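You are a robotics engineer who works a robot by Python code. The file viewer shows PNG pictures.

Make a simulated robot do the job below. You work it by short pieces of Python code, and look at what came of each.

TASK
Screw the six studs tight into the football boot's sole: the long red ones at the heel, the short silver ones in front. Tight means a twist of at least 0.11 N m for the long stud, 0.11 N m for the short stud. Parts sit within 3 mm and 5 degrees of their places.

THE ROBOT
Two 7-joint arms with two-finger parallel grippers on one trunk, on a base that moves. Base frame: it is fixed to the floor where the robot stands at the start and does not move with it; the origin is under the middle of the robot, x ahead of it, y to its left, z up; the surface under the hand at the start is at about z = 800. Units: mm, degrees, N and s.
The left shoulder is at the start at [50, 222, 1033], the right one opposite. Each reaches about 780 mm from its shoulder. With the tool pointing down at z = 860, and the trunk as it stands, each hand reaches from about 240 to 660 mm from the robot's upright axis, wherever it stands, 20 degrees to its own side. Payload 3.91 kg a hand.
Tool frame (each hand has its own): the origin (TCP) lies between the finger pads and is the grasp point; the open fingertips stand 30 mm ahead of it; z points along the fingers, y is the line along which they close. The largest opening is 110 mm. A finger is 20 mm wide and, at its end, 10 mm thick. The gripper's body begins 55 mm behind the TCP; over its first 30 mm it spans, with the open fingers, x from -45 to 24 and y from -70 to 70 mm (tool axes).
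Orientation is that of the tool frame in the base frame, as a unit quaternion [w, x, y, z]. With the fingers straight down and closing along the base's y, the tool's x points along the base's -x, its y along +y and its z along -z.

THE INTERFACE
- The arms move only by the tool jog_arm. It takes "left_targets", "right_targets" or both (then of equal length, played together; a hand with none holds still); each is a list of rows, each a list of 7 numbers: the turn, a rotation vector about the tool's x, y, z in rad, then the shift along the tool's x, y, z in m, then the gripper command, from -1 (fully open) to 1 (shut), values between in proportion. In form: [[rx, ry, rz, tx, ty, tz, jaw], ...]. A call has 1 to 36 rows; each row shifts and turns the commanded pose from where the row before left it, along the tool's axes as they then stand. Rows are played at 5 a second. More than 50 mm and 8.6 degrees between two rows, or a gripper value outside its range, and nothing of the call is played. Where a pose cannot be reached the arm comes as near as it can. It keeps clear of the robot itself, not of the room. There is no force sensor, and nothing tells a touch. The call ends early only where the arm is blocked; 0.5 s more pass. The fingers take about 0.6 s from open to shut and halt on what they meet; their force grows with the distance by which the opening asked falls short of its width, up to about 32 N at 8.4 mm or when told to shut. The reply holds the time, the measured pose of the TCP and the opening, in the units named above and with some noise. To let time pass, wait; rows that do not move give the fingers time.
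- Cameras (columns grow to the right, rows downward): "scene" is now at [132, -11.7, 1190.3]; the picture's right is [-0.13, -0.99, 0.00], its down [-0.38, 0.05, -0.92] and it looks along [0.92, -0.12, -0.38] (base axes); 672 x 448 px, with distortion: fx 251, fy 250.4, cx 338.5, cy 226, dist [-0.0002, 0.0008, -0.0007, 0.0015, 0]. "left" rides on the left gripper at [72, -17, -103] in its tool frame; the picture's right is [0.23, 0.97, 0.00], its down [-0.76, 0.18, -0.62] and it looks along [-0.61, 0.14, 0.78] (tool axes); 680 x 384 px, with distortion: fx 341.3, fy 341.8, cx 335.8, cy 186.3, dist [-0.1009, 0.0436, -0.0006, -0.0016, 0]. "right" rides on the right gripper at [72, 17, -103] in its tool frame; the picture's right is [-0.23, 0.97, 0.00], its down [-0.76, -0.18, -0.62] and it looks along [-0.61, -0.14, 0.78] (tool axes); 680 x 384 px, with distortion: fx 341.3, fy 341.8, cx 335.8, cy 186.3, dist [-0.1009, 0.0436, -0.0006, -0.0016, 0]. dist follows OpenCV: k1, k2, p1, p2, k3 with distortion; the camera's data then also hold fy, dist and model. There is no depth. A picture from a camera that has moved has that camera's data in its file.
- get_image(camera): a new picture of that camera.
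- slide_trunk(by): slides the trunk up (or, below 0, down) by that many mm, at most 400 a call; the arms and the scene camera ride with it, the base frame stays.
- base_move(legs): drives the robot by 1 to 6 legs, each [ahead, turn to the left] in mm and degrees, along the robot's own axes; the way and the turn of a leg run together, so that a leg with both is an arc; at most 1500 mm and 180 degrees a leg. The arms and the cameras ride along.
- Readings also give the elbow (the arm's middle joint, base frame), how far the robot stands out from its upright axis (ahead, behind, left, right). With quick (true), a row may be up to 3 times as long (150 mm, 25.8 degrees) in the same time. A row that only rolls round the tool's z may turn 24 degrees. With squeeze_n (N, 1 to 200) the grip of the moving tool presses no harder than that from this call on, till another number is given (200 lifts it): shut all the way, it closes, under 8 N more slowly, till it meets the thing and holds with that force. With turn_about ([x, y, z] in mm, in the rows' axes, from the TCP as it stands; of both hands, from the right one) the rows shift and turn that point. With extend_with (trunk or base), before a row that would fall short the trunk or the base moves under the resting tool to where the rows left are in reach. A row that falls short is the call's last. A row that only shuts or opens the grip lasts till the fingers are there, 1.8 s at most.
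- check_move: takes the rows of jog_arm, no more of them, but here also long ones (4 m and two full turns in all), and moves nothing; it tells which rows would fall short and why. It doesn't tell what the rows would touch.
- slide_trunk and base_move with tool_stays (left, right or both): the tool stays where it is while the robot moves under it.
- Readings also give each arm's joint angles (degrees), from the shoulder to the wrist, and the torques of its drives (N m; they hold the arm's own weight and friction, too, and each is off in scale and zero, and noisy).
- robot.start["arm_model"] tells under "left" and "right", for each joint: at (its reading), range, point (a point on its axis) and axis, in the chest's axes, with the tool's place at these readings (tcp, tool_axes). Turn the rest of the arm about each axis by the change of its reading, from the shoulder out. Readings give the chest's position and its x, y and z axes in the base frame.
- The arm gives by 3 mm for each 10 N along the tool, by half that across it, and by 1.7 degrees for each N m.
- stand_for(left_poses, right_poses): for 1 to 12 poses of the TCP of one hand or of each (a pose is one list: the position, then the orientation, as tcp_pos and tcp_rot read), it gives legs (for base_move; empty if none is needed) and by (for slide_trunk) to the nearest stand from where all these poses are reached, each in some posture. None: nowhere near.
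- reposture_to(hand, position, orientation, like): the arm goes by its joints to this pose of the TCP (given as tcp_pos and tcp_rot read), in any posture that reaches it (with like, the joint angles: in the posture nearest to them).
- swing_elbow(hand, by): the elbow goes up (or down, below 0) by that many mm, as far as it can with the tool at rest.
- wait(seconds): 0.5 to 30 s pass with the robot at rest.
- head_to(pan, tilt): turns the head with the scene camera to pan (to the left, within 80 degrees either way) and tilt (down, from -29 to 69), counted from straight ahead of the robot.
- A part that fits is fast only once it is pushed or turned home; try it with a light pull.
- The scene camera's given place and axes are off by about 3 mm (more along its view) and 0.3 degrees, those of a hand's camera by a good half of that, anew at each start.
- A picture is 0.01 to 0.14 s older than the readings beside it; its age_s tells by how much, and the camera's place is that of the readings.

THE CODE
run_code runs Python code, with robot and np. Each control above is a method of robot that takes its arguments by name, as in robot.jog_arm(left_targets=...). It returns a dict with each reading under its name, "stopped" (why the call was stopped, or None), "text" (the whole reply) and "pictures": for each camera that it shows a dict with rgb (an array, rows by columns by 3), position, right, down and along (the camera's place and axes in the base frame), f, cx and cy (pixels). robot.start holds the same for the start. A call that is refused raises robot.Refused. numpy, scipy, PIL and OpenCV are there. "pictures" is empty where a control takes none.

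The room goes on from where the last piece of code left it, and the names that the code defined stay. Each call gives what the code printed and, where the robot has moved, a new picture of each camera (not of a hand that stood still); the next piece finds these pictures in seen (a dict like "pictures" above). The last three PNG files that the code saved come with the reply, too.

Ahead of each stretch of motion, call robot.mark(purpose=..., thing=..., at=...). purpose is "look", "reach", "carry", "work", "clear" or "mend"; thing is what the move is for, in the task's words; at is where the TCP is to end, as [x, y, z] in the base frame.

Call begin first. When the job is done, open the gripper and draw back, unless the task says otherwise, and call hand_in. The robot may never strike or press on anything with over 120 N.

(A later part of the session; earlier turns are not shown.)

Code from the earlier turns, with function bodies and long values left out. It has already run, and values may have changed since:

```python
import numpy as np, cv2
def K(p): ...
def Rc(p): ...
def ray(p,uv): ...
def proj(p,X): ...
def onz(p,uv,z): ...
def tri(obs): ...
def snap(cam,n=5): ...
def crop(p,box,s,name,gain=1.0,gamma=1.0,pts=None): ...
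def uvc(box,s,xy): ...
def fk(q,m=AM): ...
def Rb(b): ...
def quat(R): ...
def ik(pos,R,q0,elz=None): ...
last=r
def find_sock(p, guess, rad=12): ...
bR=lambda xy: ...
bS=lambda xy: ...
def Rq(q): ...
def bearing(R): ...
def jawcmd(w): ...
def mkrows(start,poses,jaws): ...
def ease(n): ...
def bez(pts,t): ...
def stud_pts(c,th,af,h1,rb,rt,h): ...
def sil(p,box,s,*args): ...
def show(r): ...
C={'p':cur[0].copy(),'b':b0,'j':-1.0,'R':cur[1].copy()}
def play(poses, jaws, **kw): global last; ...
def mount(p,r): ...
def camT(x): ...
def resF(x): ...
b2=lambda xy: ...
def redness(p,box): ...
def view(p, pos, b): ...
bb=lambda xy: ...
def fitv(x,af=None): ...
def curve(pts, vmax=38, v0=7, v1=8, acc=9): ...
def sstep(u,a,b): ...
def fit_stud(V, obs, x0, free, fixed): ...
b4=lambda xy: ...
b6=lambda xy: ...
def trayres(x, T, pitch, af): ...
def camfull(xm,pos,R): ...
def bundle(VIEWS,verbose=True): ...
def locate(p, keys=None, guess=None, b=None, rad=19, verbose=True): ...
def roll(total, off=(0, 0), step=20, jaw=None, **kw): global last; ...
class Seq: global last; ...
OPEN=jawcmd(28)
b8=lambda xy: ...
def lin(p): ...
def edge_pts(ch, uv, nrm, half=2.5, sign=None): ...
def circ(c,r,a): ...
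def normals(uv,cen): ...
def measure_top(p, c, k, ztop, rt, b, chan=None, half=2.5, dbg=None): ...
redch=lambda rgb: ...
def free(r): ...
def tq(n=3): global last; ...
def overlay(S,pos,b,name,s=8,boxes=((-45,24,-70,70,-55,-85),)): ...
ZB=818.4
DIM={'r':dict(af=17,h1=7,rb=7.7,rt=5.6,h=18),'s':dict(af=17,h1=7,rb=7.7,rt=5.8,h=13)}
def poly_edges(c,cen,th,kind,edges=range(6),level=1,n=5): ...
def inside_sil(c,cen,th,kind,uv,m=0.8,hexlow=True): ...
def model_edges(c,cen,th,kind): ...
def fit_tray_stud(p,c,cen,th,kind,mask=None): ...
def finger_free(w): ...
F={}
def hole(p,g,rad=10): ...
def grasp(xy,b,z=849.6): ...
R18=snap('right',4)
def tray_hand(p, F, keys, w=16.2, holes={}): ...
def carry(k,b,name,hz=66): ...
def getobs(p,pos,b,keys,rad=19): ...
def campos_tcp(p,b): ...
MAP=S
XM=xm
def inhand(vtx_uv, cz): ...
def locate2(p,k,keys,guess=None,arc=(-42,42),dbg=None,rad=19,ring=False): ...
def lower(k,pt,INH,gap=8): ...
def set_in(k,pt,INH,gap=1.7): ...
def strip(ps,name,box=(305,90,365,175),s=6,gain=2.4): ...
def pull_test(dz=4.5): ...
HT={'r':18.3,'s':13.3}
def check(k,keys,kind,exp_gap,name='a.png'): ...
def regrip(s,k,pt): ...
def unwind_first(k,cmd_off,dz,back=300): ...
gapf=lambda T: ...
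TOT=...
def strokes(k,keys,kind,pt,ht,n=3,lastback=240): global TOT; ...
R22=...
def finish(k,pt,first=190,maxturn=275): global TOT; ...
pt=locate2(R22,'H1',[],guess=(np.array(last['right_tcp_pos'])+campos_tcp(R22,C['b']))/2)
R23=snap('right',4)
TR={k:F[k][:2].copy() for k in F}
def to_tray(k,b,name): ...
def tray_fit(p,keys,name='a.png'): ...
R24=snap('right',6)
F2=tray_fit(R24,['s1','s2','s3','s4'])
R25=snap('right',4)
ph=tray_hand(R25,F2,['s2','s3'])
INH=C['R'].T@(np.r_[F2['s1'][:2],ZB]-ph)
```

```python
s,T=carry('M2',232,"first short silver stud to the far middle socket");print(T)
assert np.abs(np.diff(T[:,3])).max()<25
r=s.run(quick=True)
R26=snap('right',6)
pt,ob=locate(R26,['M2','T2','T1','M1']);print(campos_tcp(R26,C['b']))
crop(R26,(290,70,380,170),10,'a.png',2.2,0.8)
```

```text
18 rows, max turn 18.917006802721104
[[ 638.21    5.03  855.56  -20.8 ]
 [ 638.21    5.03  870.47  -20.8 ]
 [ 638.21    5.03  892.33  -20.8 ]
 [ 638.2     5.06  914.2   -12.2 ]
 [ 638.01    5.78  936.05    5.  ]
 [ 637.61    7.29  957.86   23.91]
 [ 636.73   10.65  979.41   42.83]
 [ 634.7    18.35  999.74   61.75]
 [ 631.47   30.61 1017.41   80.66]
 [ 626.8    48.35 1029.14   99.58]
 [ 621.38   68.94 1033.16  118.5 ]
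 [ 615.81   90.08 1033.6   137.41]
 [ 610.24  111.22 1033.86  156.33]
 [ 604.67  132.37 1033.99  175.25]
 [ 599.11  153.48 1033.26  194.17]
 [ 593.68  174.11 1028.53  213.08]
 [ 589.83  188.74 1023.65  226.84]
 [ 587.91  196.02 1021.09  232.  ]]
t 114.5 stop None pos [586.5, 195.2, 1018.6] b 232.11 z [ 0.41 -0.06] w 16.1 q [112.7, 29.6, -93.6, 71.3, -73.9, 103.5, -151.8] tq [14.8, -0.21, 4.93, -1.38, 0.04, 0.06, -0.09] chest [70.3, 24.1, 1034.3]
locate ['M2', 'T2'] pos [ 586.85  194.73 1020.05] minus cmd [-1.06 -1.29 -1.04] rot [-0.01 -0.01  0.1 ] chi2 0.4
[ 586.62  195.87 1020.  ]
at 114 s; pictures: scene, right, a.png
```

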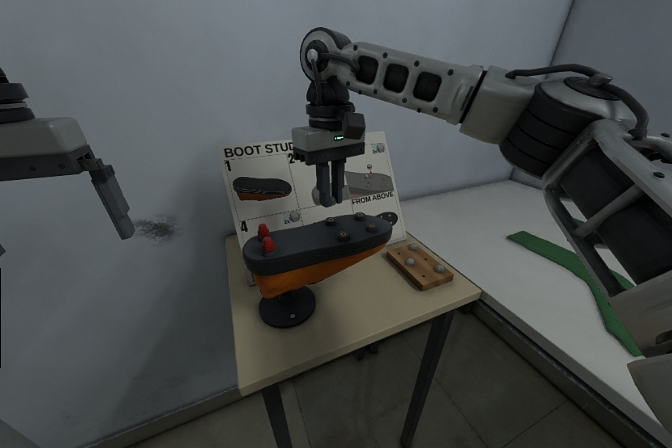

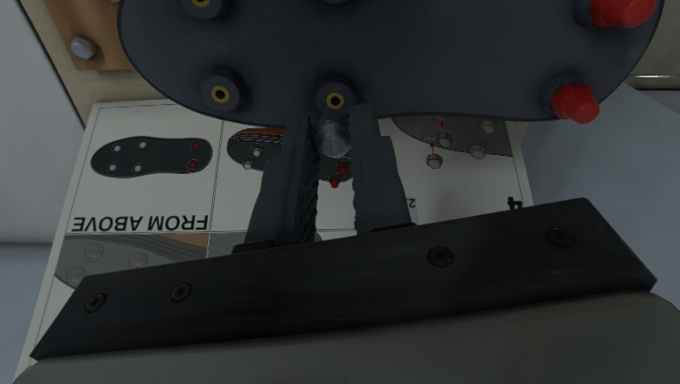

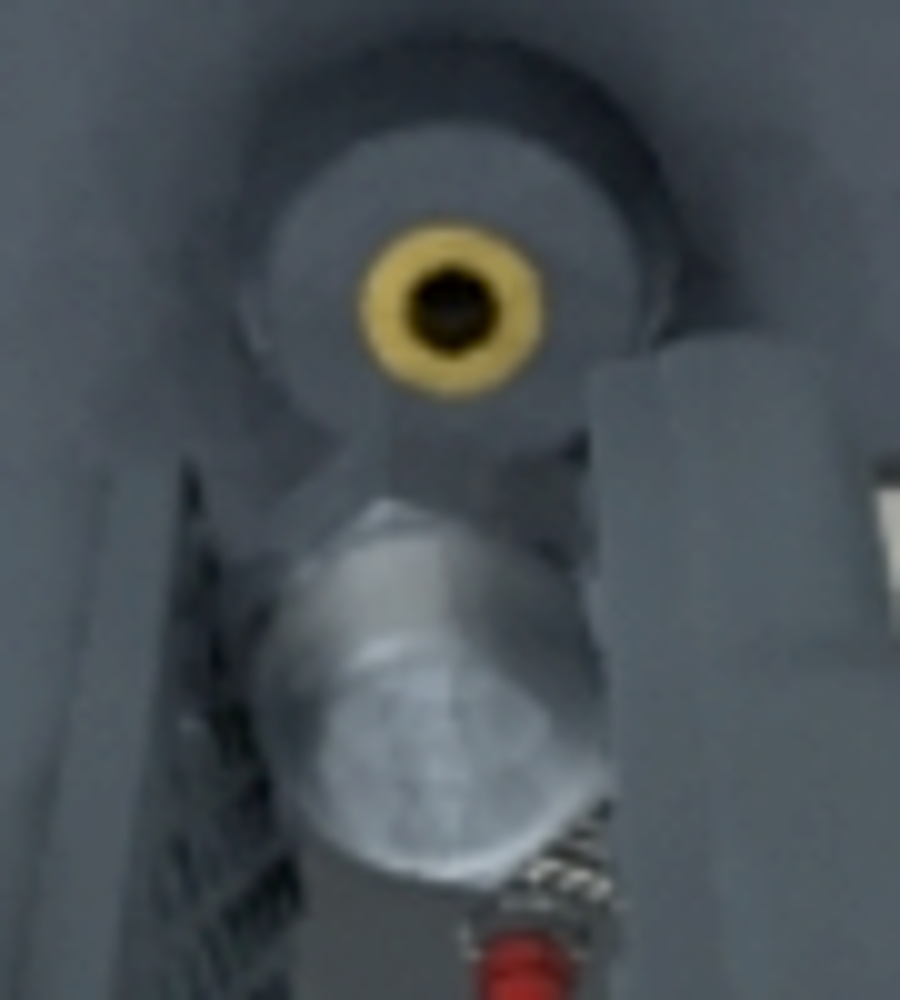

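```python
cT=camfull(XM,np.zeros(3),np.eye(3))
def onplane(uv,z): o,d=ray(cT,uv);return o+d*(z-o[2])/d[2]
b10=lambda xy:uvc((290,70),10,xy)
for z in (22,23,24,25,26):
    A,B=onplane(b10((385,497)),z),onplane(b10((487,888)),z);print(z,(A+B)/2,np.linalg.norm(A-B))
print('red first: top corner',onplane(b4((333,305)),23.9))
# hex height and overall height of the silver stud, from the oblique view of s3 in R17 / R18
crop(R18,(530,72,600,132),14,'a.png',2.2,0.8,pts=proj(camfull(XM,np.array([707.64,60.79,850.8]),Rb(-21.5)),np.vstack(stud_pts(np.r_[F['s3'][:2],ZB],F['s3'][2],17,7,7.7,5.8,13))[list(range(12))+list(range(44,76,2))]))
crop(R25,(195,80,255,140),14,'b.png',2.2,0.8,pts=proj(camfull(XM,ph,Rb(-20.8)),np.vstack(stud_pts(np.r_[F2['s2'][:2],ZB],F2['s2'][2],17,7,7.7,5.8,13))[list(range(12))+list(range(44,76,2))]))
```

```text
22 [ 0.25  0.   22.  ] 19.493660447050445
23 [-0.33 -0.14 23.  ] 19.650501886519567
24 [-0.92 -0.29 24.  ] 19.807343325988672
25 [-1.5  -0.43 25.  ] 19.964184765457784
26 [-2.08 -0.58 26.  ] 20.12102620492691
red first: top corner [ 8.09 -0.28 23.9 ]
at 114 s; pictures: a.png, b.png
```

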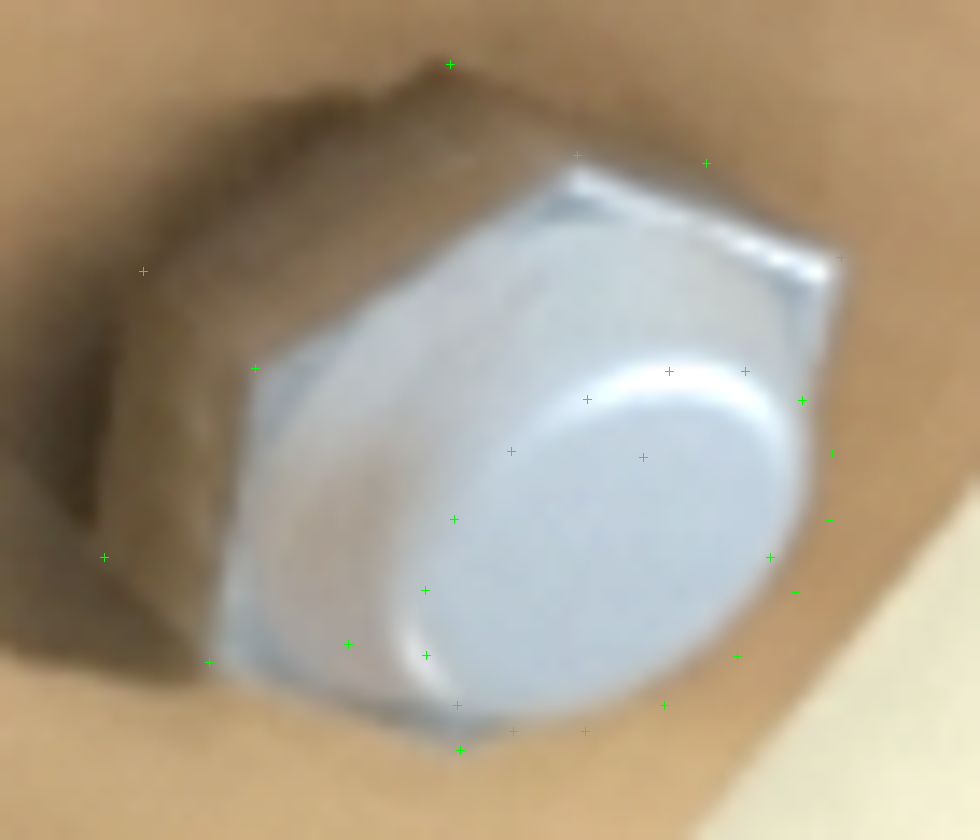

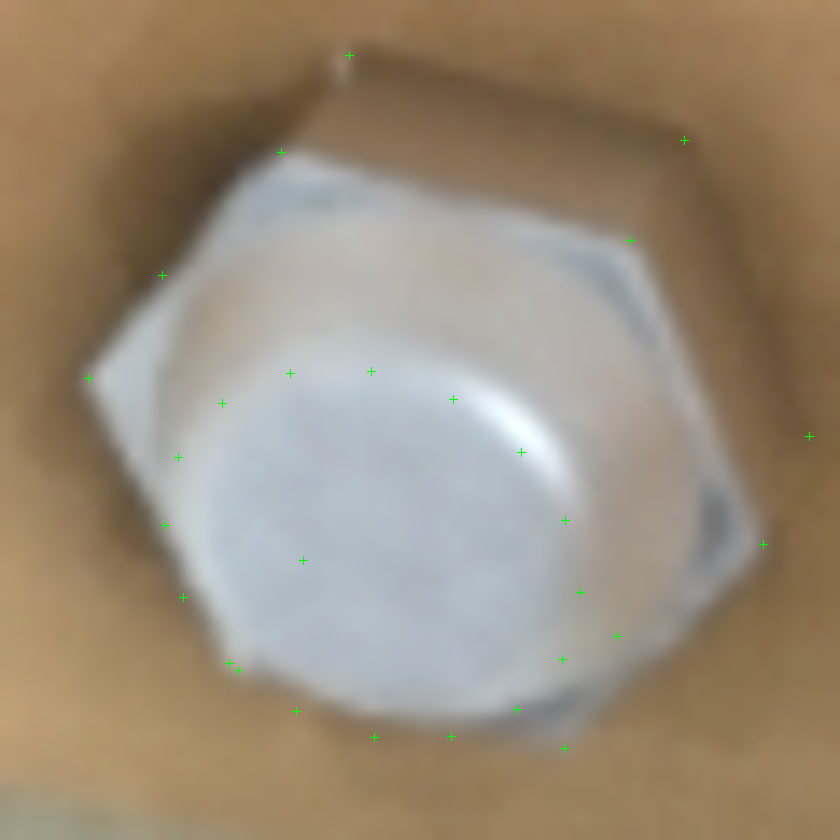

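```python
DIM['s']['h']=12;DIM['s']['rt']=5.7
INH=np.array([-0.5,-0.18,30.4])
def lower(k,pt,INH,gap=10,trust=0.5):
    want=MAP[k]+[0,0,gap]-C['R']@INH;p0=C['p'].copy();tgt=want-trust*(pt-p0);s=Seq()
    for t in (0.3,0.62,0.87,1): s.add(p=bez([p0,tgt+[0,0,12],tgt],t))
    s.run();return want
want=lower('M2',pt,INH)
R27=snap('right',6)
pt=locate2(R27,'M2',['T2','T1','M1'],guess=want,dbg='a.png');print('error',pt-want,campos_tcp(R27,C['b']))
```

```text
t 115.5 stop None pos [586.6, 196.2, 995.2] b 231.95 z [ 0.26 -0.  ] w 16.1 q [110.4, 30.9, -94.1, 74.2, -75.1, 100.9, -150.4] tq [14.64, -0.03, 4.53, -1.75, 0.0, 0.04, -0.04] chest [70.3, 24.1, 1034.3]
locate2 ['T2'] pos [586.79 194.87 995.84] minus cmd [-1.2  -1.52 -0.16] without rim [-0.89 -1.59 -0.74] rot [ 0.    0.01 -0.08] chi2 13.9
error [-0.67 -0.87  0.36] [586.12 195.67 996.5 ]
at 116 s; pictures: scene, right, a.png
```

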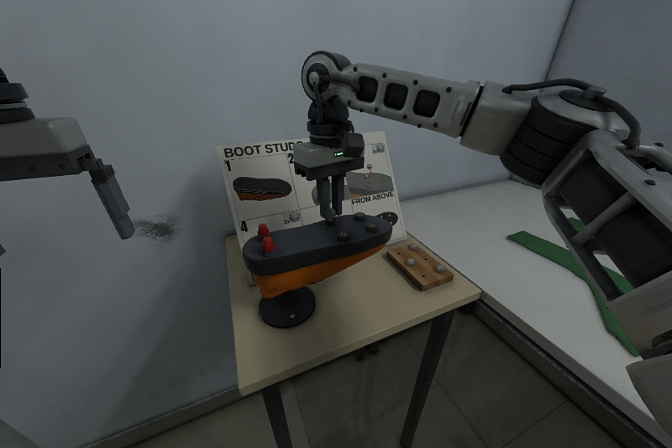

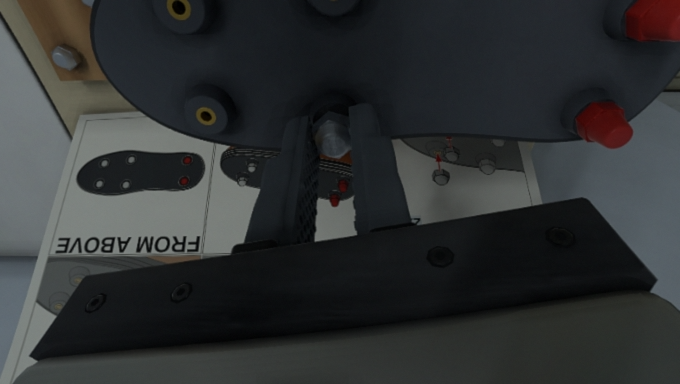

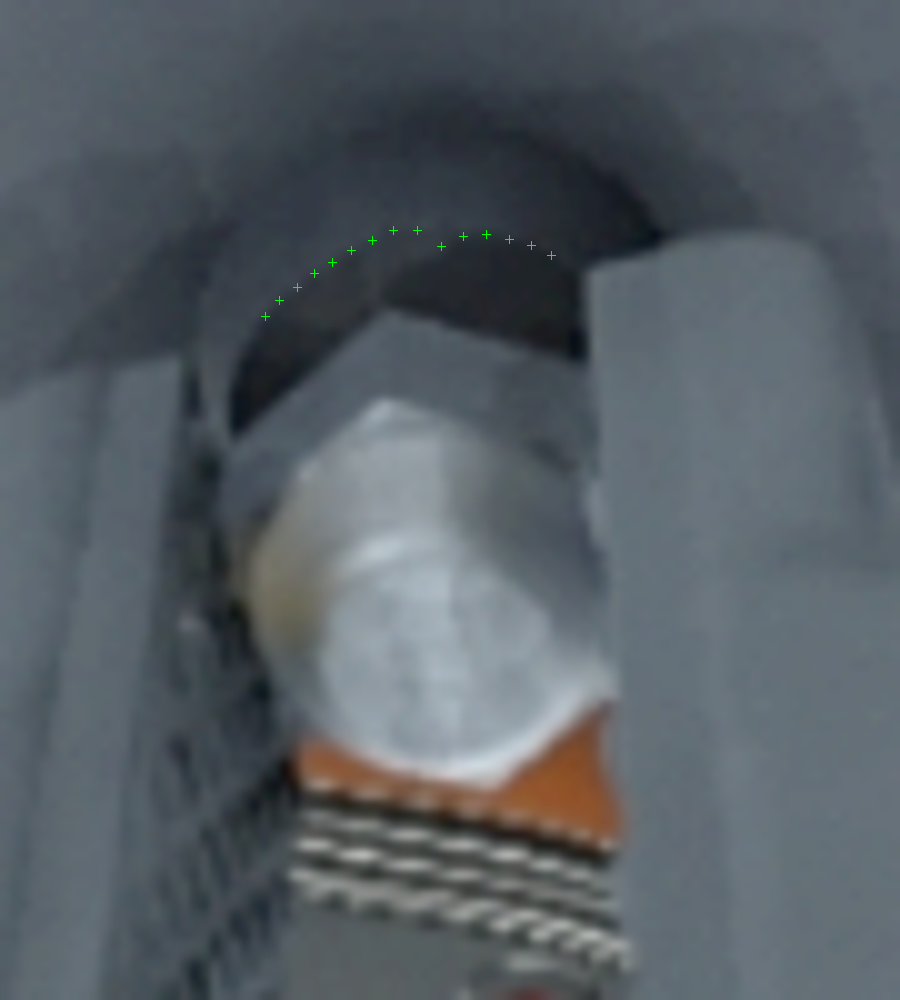

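```python
b11=lambda xy:uvc((290,80),10,xy)
print(inhand(b11((390,308)),30.4))
INH=(INH+inhand(b11((390,308)),30.4))/2
robot.mark(purpose="work",thing="set the first short silver stud into its socket and screw it tight",at=list(MAP['M2']+[0,0,32]))
want=set_in('M2',pt,INH,gap=1.5)
R28=snap('right',6)
pt=locate2(R28,'M2',['T2','T1'],guess=want+[0,0,2],dbg='a.png');print('stud base minus socket',pt+C['R']@INH-MAP['M2'],campos_tcp(R28,C['b']))
```

```text
[ 0.06  0.13 30.4 ]
t 116.5 stop None pos [587.8, 196.3, 988.9] b 231.95 z [ 0.26 -0.  ] w 16.1 q [109.7, 30.9, -94.3, 74.3, -75.5, 100.3, -150.5] tq [12.03, -0.73, 3.79, -1.87, -0.05, -0.13, -0.02] chest [69.9, 24.0, 1034.4]
locate2 ['T2'] pos [587.52 195.81 989.97] minus cmd [-1.44 -1.58  2.82] without rim [-0.94 -1.64  2.02] rot [-0.    0.   -0.04] chi2 1.3
stud base minus socket [-0.23 -0.06  4.49] [586.72 196.07 989.7 ]
at 117 s; pictures: scene, right, a.png
```

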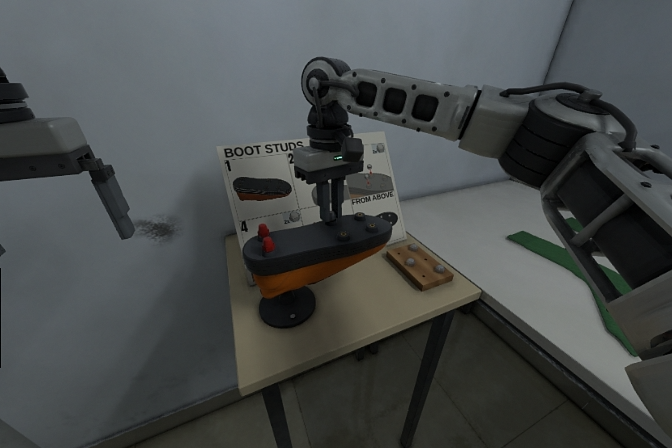

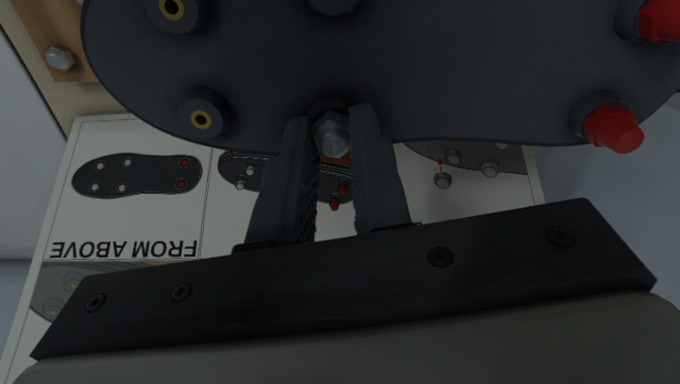

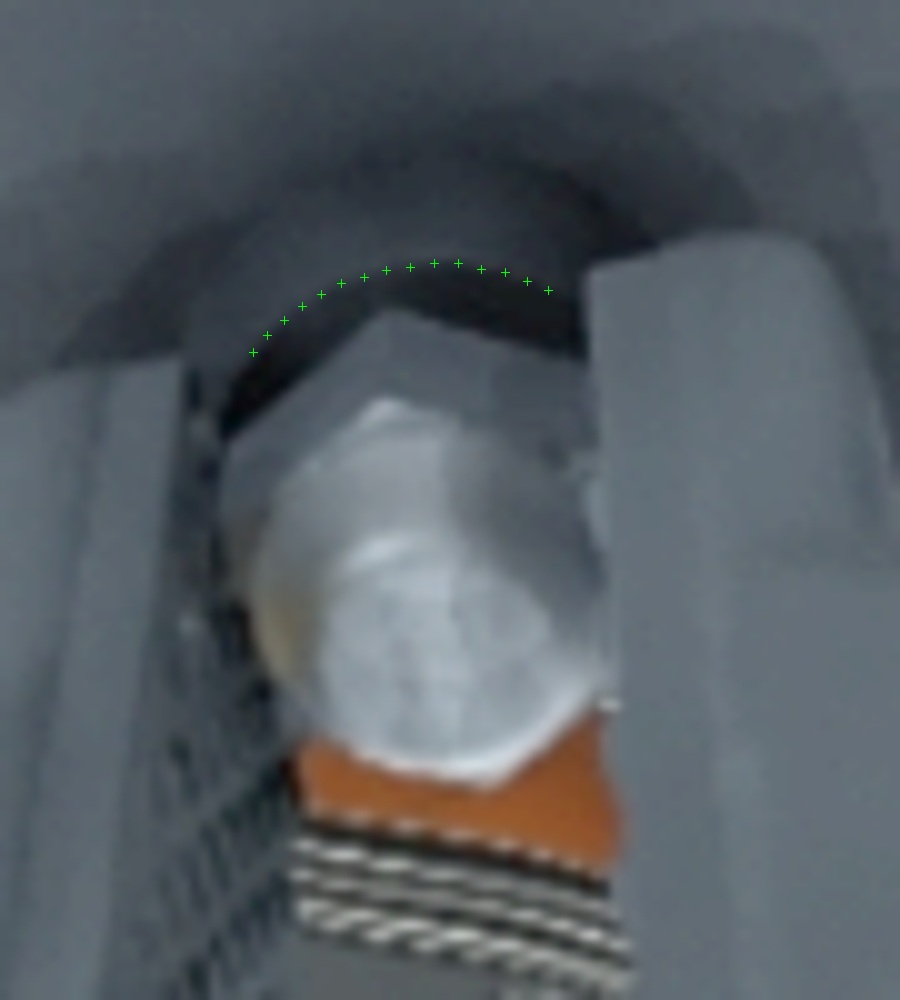

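```python
r=Seq().roll(300).run();TOT=300
sh,Ra,Rb_=pull_test(5.0)
```

```text
t 119.6 stop None pos [587.1, 196.3, 987.7] b 292.27 z [0.03 0.25] w 16.1 q [128.0, 24.9, -126.7, 74.0, -52.1, 84.2, 141.0] tq [13.58, -0.05, 2.45, -3.6, -0.27, -0.39, -0.06] chest [69.1, 24.1, 1033.4]
t 120.2 stop None pos [587.1, 196.3, 987.7] b 292.18 z [-0.03  0.16] w 16.1 q [128.2, 24.9, -126.7, 74.2, -52.1, 84.3, 141.2] tq [17.42, 0.01, 5.09, -5.37, -0.11, 0.34, -0.13] chest [70.0, 22.3, 1032.9]
boss shift in picture under the pull (px) [0. 0.] score 0.99
at 120 s; pictures: scene, right, a.png
```

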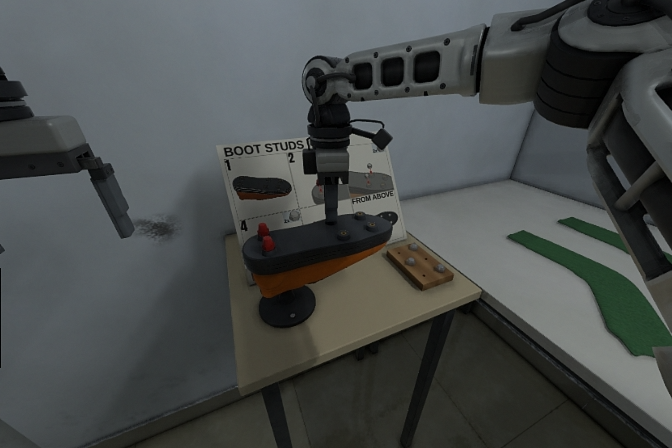

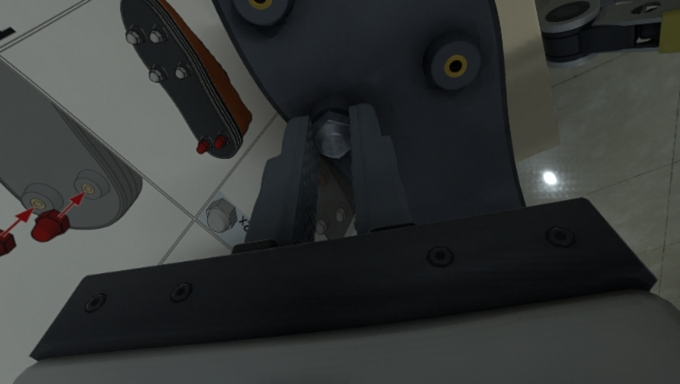

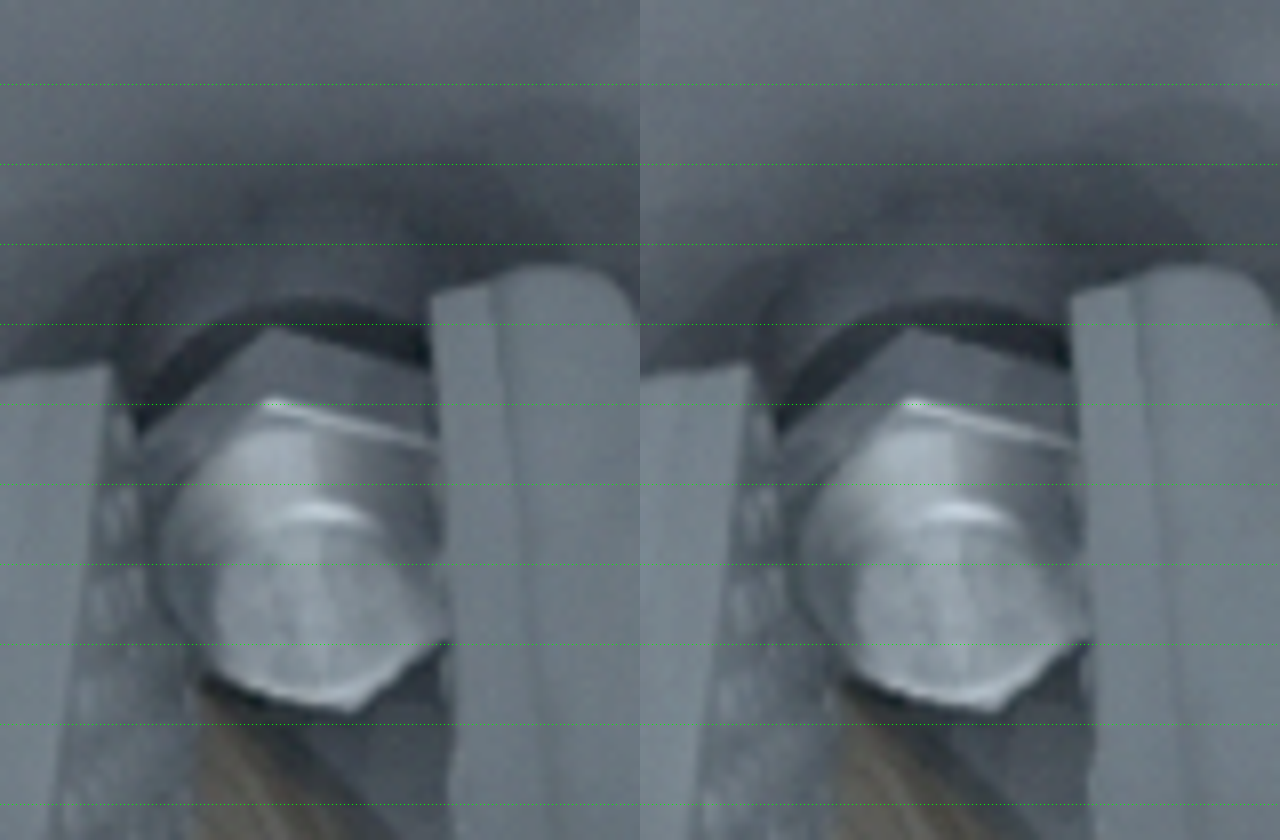

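```python
HT['s']=12.3
unwind_first('M2',np.array([-0.8,-1.0,0.0]),3.0)
ok=strokes('M2',['T2','T1'],'s',None,11.0,n=2,lastback=300)
print(ok,TOT,C['b'])
if ok: p,pt,h=check('M2',['T2','T1'],'s',gapf(TOT),'c.png')
```

```text
t 124.1 stop None pos [588.0, 197.6, 985.6] b 232.10 z [-0.1   0.21] w 28.0 q [109.5, 31.0, -94.5, 74.3, -75.2, 99.7, -150.9] tq [14.66, 0.22, 5.06, -1.78, -0.06, 0.01, -0.11] chest [69.2, 22.9, 1035.0]
locate2 ['T2'] pos [588.19 196.76 986.75] minus cmd [-0.53 -0.26 -0.54] without rim [-0.93 -0.3  -0.11] rot [ 0.02  0.01 -0.07] chi2 2.9
TOT 300 top above socket 16.46 rim ref 0.06 expected gap 2.53
t 127.8 stop None pos [588.2, 196.1, 986.2] b 291.35 z [ 0.25 -0.03] w 15.6 q [127.9, 25.0, -126.5, 74.6, -52.7, 84.0, 142.2] tq [14.74, -1.48, 3.51, -2.64, 0.51, 0.37, -0.03] chest [68.1, 22.9, 1033.5]
t 131.3 stop None pos [587.6, 196.9, 986.6] b 231.95 z [-0.05  0.1 ] w 27.8 q [109.2, 31.4, -93.7, 74.8, -75.7, 100.2, -150.5] tq [15.53, -0.88, 5.08, -1.78, 0.06, 0.15, -0.1] chest [67.9, 22.9, 1033.7]
locate2 ['T2'] pos [587.73 195.03 986.4 ] minus cmd [-0.7  -1.26 -1.42] without rim [-1.23 -1.37 -0.99] rot [ 0.02  0.02 -0.2 ] chi2 3.8
TOT 600 top above socket 15.68 rim ref 0.17 expected gap 1.87
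t 134.9 stop None pos [588.3, 196.9, 986.1] b 291.76 z [ 0.03 -0.16] w 15.7 q [127.8, 25.1, -125.9, 74.1, -52.9, 84.8, 141.9] tq [15.81, -1.11, 4.9, -4.85, 0.3, -0.39, -0.08] chest [69.9, 23.0, 1031.9]
t 138.4 stop None pos [588.2, 197.4, 987.2] b 232.21 z [0.1  0.05] w 27.5 q [109.4, 31.1, -94.1, 74.4, -75.7, 100.1, -150.9] tq [16.06, -0.95, 4.6, -2.03, -0.04, 0.24, -0.12] chest [68.6, 23.2, 1034.3]
True 900 231.99999999999994
locate2 ['T2'] pos [588.54 195.88 988.09] minus cmd [-0.08 -1.39 -0.62] without rim [ 0.14 -1.39 -0.88] rot [-0.01 -0.01  0.03] chi2 1.6
TOT 900 top above socket 15.41 rim ref 0.18 expected gap 1.20
at 138 s; pictures: scene, right, a.png, b.png, c.png
```

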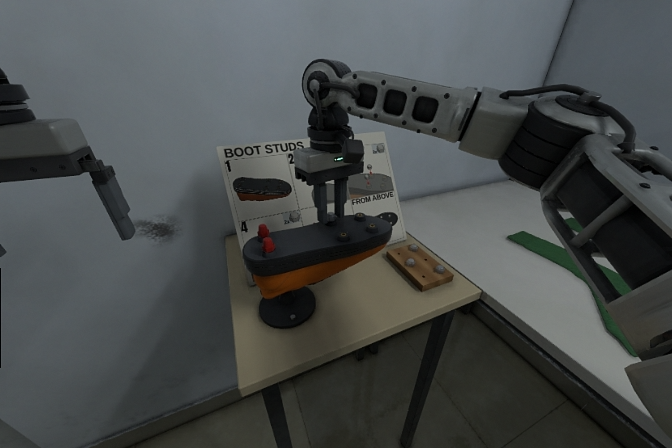

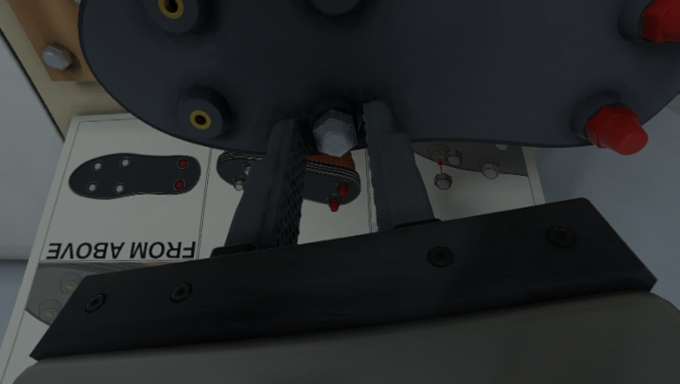

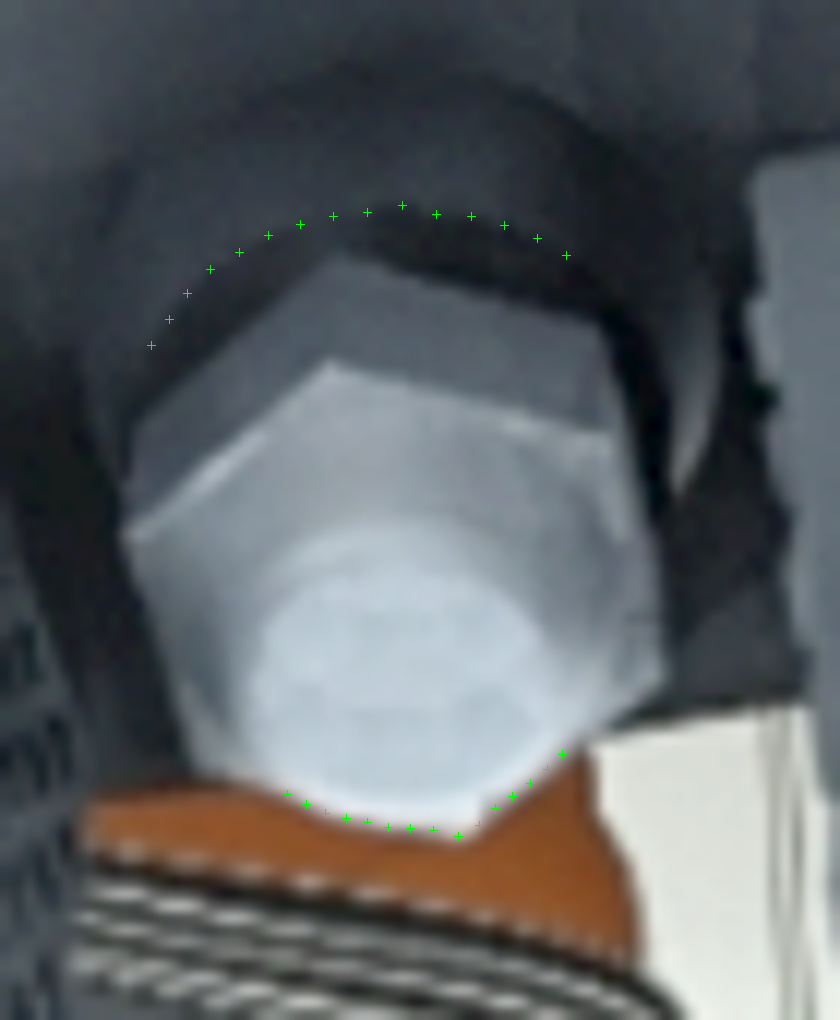

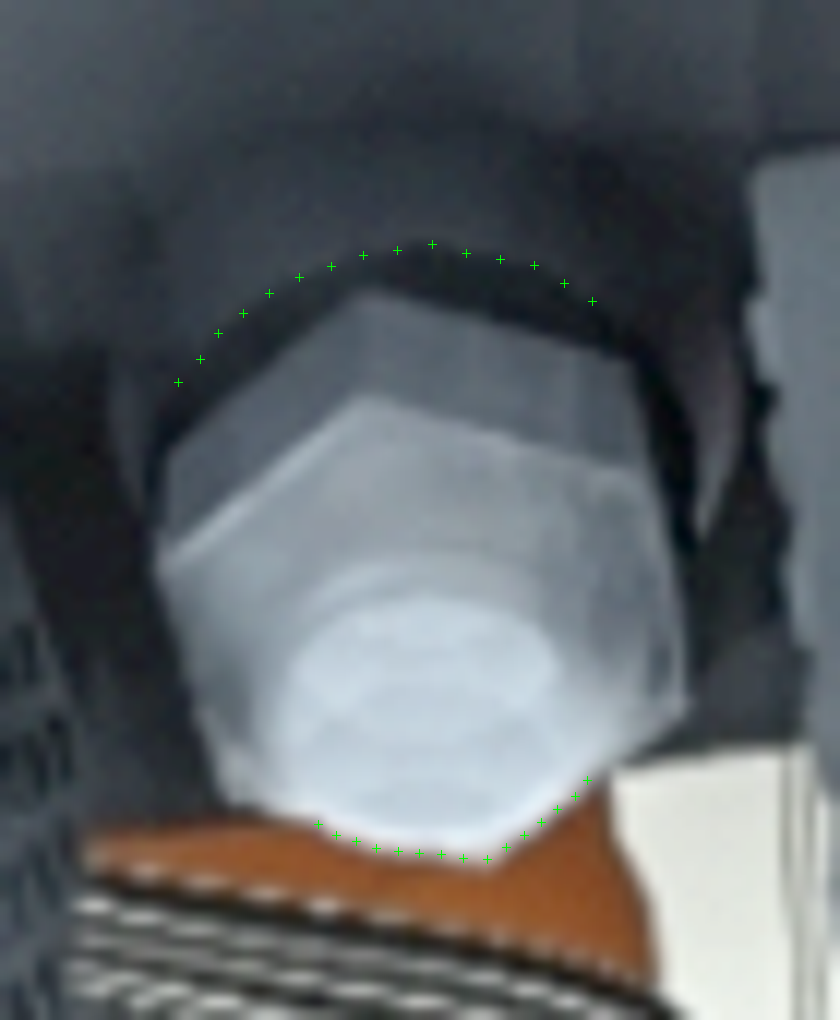

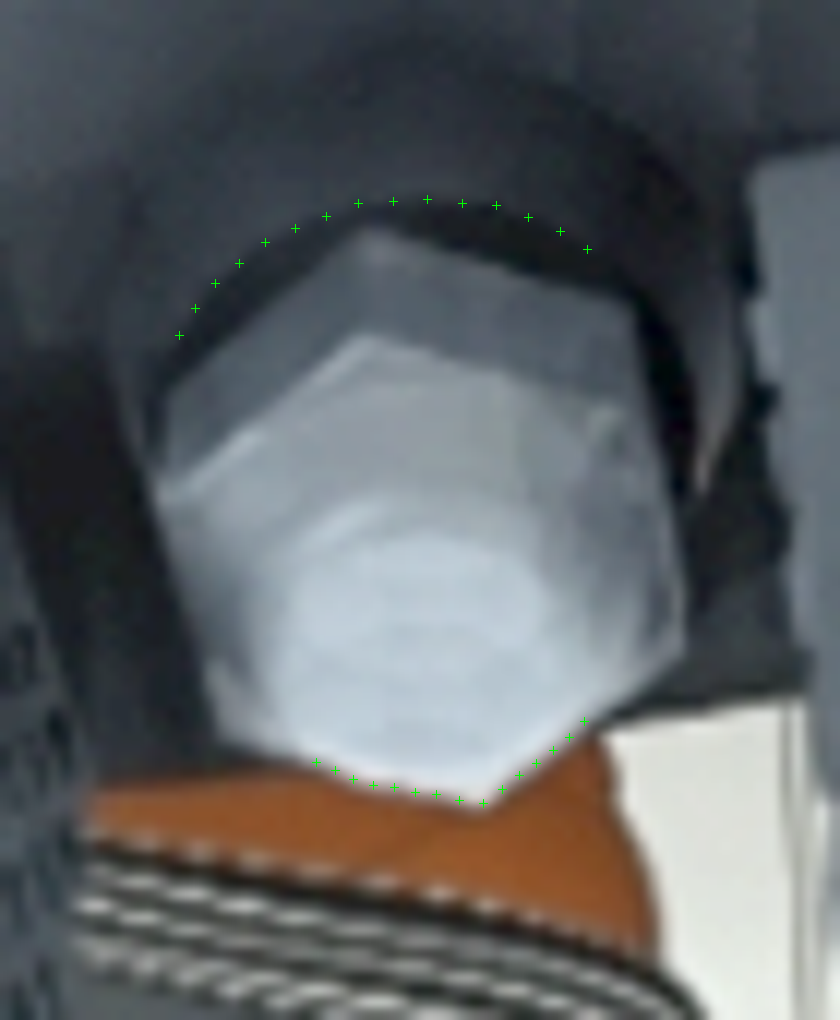

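```python
def visible(k,keys):
    c=camfull(XM,MAP[k]+[0,0,32.2],C['R']);ff=finger_free(28);out=[]
    for q in keys:
        uv=proj(c,circ(MAP[q],6,np.linspace(0,6.28,8)))
        if (MAP[q]-c['position'])@c['along']>60 and ff(uv).all() and (uv[:,1]>1).all() and (uv[:,0]>2).all() and (uv[:,0]<678).all() and (uv[:,1]<270-(uv[:,0]-85)*0.155).all() and not (abs(uv[:,0].mean()-335)<35 and 90<uv[:,1].mean()<185): out.append(q)
    return out
def est(): return np.array(last['right_tcp_pos'])
def last_stroke(k,empty):
    p=snap('right',4);ks=visible(k,empty)
    pt=locate2(p,k,ks,guess=(est()+campos_tcp(p,C['b']))/2,dbg='b.png')
    assert np.linalg.norm(pt-MAP[k]-[0,0,32.2])<3.5
    m=finish(k,pt,first=200)
    p=snap('right',4);crop(p,(290,80,380,180),10,'c.png',2.6,0.7);return m
ok=strokes('M2',['T2','T1'],'s',pt,11.0,n=1,lastback=240)
if ok: m=last_stroke('M2',['M1','T1','T2'])
```

```text
t 142.2 stop None pos [587.8, 196.4, 986.5] b 291.60 z [ 0.19 -0.13] w 16.0 q [127.7, 24.9, -126.4, 74.3, -52.7, 84.3, 142.1] tq [14.68, -1.49, 4.71, -3.06, 0.67, -0.31, -0.07] chest [70.4, 23.3, 1034.1]
t 145.2 stop None pos [587.3, 194.9, 986.7] b 171.86 z [0.25 0.21] w 27.6 q [112.2, 31.0, -98.6, 74.8, -72.5, 97.7, -91.1] tq [14.91, -0.07, 5.25, -2.18, 0.02, 0.06, -0.11] chest [68.8, 22.9, 1034.2]
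locate2 ['M1', 'T1'] pos [587.42 195.6  987.41] minus cmd [-0.57 -1.82 -0.5 ] without rim [-0.69 -1.8  -0.78] rot [ 0.08 -0.   -0.16] chi2 4.5
t 147.9 stop None pos [588.9, 196.8, 986.3] b 331.51 z [ 0.5  -0.36] w 15.7 q [124.2, 27.0, -119.6, 74.5, -58.2, 87.5, 104.6] tq [15.23, -1.87, 4.74, -2.46, 0.59, -0.02, -0.12] chest [69.0, 22.8, 1034.2]
t 148.5 stop None pos [588.7, 196.6, 986.2] b 311.74 z [ 0.46 -0.08] w 15.7 q [125.5, 26.5, -121.9, 74.6, -56.5, 86.3, 123.6] tq [14.28, -1.2, 4.53, -2.63, 0.68, -0.13, -0.01] chest [69.0, 22.8, 1034.2]
TOT 1420
t 149.0 stop None pos [588.6, 196.4, 986.2] b 300.15 z [0.41 0.03] w 15.7 q [127.1, 25.7, -124.7, 74.8, -54.3, 84.8, 134.4] tq [15.65, -1.7, 4.83, -3.41, 0.71, 0.08, 0.13] chest [69.1, 22.8, 1034.2]
TOT 1432
t 149.6 stop None pos [588.5, 196.6, 986.2] b 292.17 z [ 0.19 -0.13] w 15.7 q [127.5, 25.2, -125.8, 74.5, -53.3, 84.5, 141.8] tq [15.39, -1.62, 4.75, -3.14, 0.57, 0.08, 0.08] chest [69.1, 22.8, 1034.2]
TOT 1440
t 150.1 stop None pos [588.4, 197.2, 986.3] b 284.13 z [0.23 0.11] w 16.5 q [128.1, 25.0, -126.7, 74.7, -52.4, 83.8, 149.4] tq [16.71, -1.18, 4.74, -4.16, 0.62, 0.36, 0.24] chest [69.3, 23.1, 1034.2]
TOT 1448
tq7 [0.23, 0.23] mean 0.230 w 16.5
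twist about 0.31 N m
at 151 s; pictures: scene, right, b.png, c.png
```

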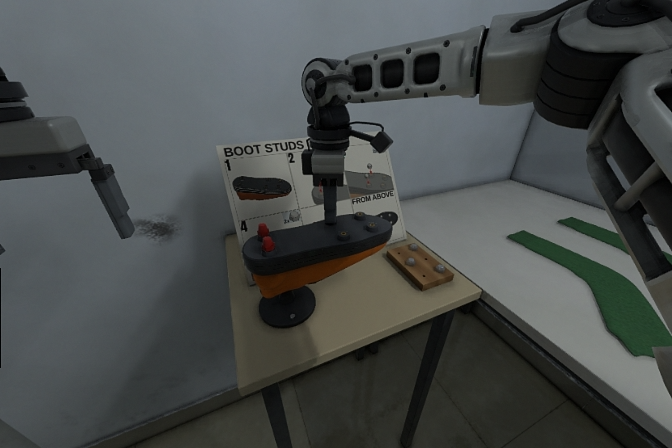

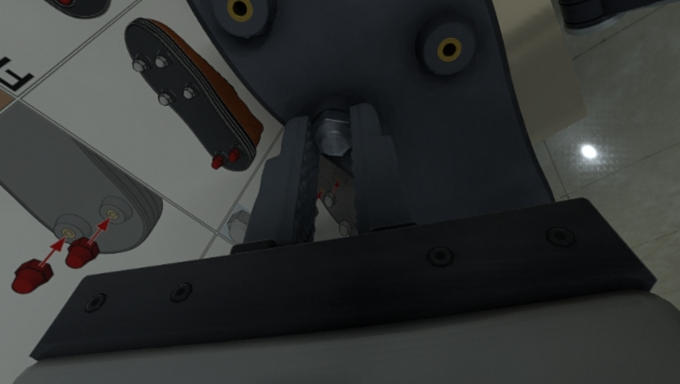

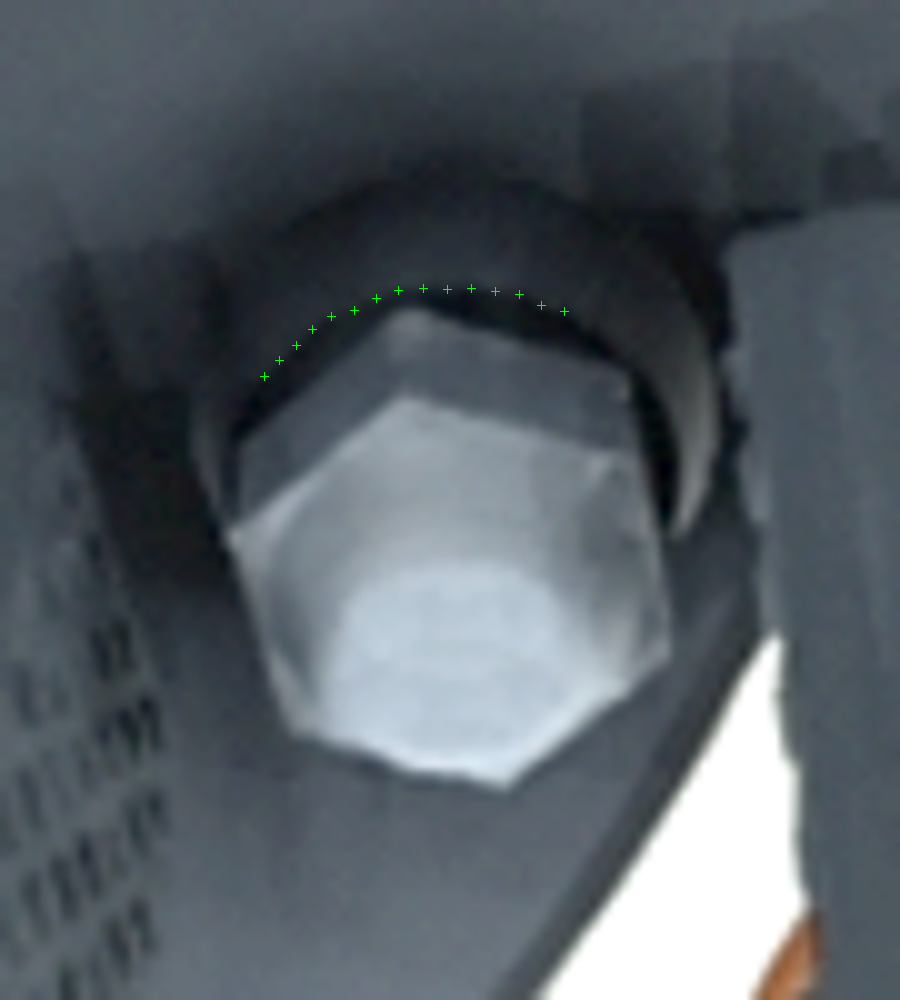

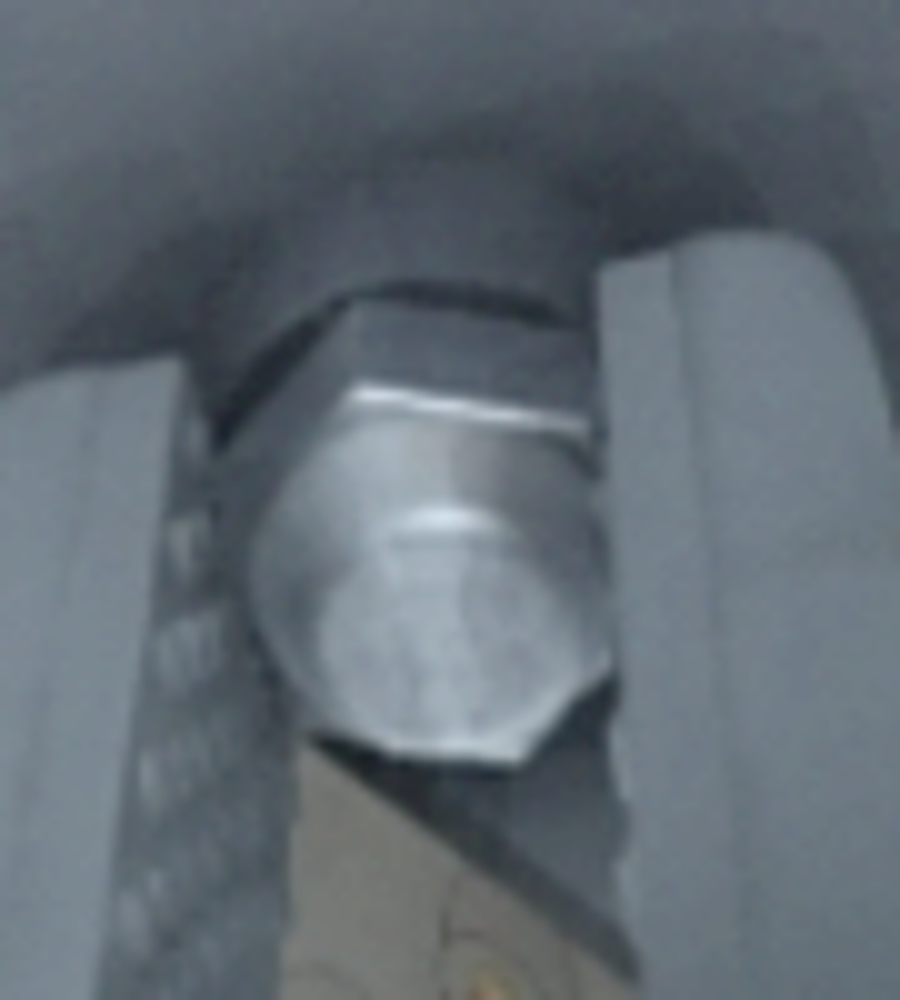

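```python
def to_tray(k,b,name):
    p0=C['p'].copy();hov=np.r_[TR[k],886.];d=hov[:2]-p0[:2];L=np.linalg.norm(d);e=np.r_[d/L,0];H=np.r_[TR[k],0]
    pts=[p0,p0+[0,0,12],p0+[0,0,24]+3*e,p0+[0,0,34]+20*e]
    if L>150: pts.append(np.r_[p0[:2]+d*0.5,p0[2]+36])
    pts+=[H-42*e+[0,0,p0[2]+27],H-10*e+[0,0,983],H+[0,0,940],H+[0,0,912],hov]
    X,u=curve(pts,vmax=34);n=len(X)-2
    w=np.minimum(np.minimum(np.arange(n)+1.0,n-np.arange(n)-0.5),2.0);w=np.r_[0,0,np.cumsum(w)/w.sum()]
    B=C['b']+(b-C['b'])*w
    assert np.abs(np.diff(np.r_[C['b'],B])).max()<8.5,(len(X),B)
    robot.mark(purpose="clear",thing="tightened stud",at=list(p0))
    Seq().add(j=OPEN).run()
    robot.mark(purpose="reach",thing=name,at=list(np.r_[TR[k],848.6]))
    s=Seq()
    for p,b_ in zip(X,B): s.add(p=p,b=b_)
    return s.run()
r=to_tray('s2',-20.8,"second short silver stud")
R29=snap('right',6);F2=tray_fit(R29,['s2','s3','s4'])
```

```text
t 151.6 stop None pos [586.7, 196.8, 988.4] b 283.97 z [0.21 0.27] w 28.6 q [128.3, 25.0, -126.6, 74.6, -52.3, 84.0, 149.6] tq [14.22, -0.62, 3.81, -4.02, 0.01, 0.17, -0.06] chest [68.8, 23.0, 1034.3]
t 154.8 stop None pos [671.1, 34.6, 885.2] b 339.15 z [ 0.11 -0.02] w 28.6 q [118.1, 55.2, -123.1, 85.4, -73.7, 82.1, 82.7] tq [11.69, -3.29, 5.25, -2.5, 0.06, 0.2, -0.07] chest [69.3, 23.0, 1031.9]
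s2 [673.46  33.32 188.95] [ 0.67 -0.43] 28 0.25 0.16
s3 [666.06 -29.2  189.28] [ 0.67 -0.62] 29 0.12 0.21
at 155 s; pictures: scene, right, a.png
```

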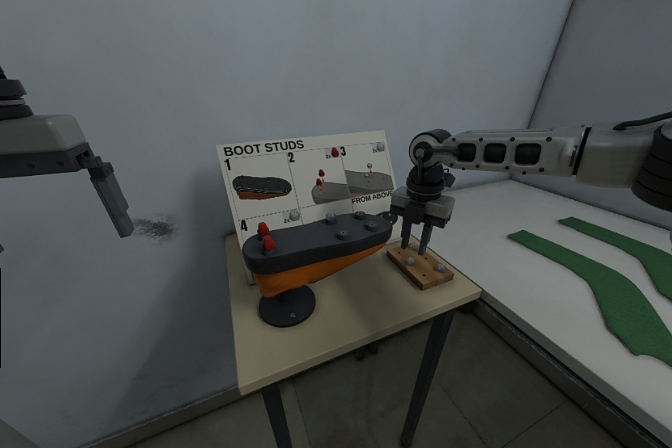

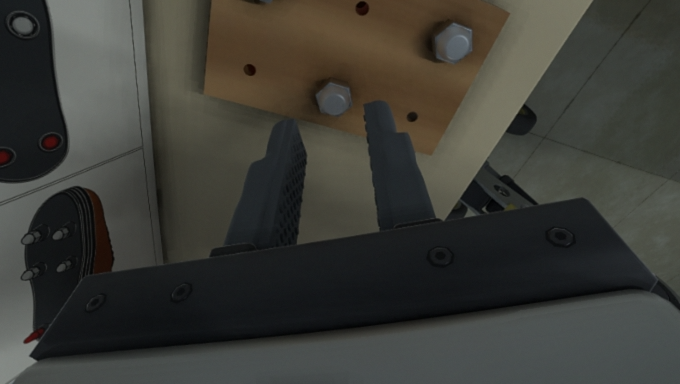

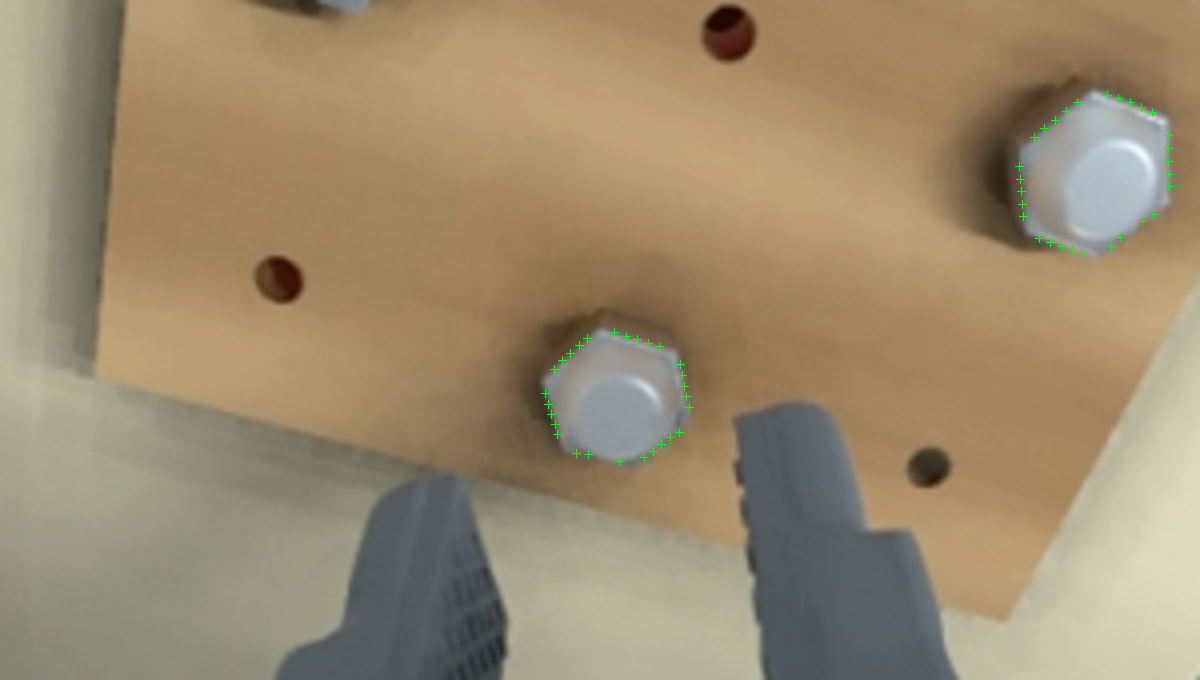

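```python
def holes_of(p,keys):
    c=camfull(XM,C['p'],C['R']);return {k:onz(c,hole(p,proj(c,np.r_[TR[k],ZB])[0],9),ZB)[:2] for k in keys}
HO=holes_of(R29,['r1','s1']);print(HO)
r=grasp(F2['s2'][:2]+[0,0.4],-20.8,848.6)
R30=snap('right',4)
ph=tray_hand(R30,F2,['s3'],holes=HO)
INH=C['R'].T@(np.r_[F2['s2'][:2],ZB]-ph);print('in hand',INH, 'reading',last['right_tcp_pos'],campos_tcp(R30,C['b']))
crop(R30,(290,80,380,180),10,'a.png',2.2,0.8)
assert 15.4<r['right_grip_width']<16.5
s,T=carry('M1',240,"second short silver stud to the near middle socket")
assert np.abs(np.diff(T[:,3])).max()<25
r=s.run(quick=True)
R31=snap('right',6)
pt,ob=locate(R31,['M1','T2','T1']);print(campos_tcp(R31,C['b']))
crop(R31,(290,80,380,180),10,'b.png',2.2,0.8)
```

```text
{'r1': array([708.51,  61.25]), 's1': array([638.75,   4.85])}
t 156.3 stop None pos [672.3, 32.9, 847.5] b 339.15 z [ 0.11 -0.02] w 16.1 q [113.7, 55.3, -123.8, 85.7, -75.5, 77.5, 83.1] tq [12.19, -1.99, 4.55, -1.66, -0.02, -0.02, -0.06] chest [69.1, 23.0, 1031.9]
tray hand [ 0.41 -0.54  0.26 -0.    0.16 -0.02] chi2 2.1
in hand [-0.43  0.01 30.46] reading [672.3, 32.9, 847.5] [672.23  33.36 847.9 ]
18 rows, max turn 19.51564625850341
t 160.4 stop None pos [542.6, 159.7, 1018.9] b 240.00 z [0.22 0.53] w 16.1 q [115.1, 37.9, -92.2, 88.8, -70.4, 103.1, -149.9] tq [13.32, -0.56, 5.07, -2.63, 0.11, 0.04, -0.06] chest [69.4, 23.0, 1032.1]
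locate ['M1', 'T2', 'T1'] pos [ 542.59  159.22 1020.48] minus cmd [-1.04 -0.89 -0.67] rot [ 0.02 -0.02 -0.02] chi2 1.5
[ 542.02  158.35 1019.7 ]
at 160 s; pictures: scene, right, a.png, b.png
```

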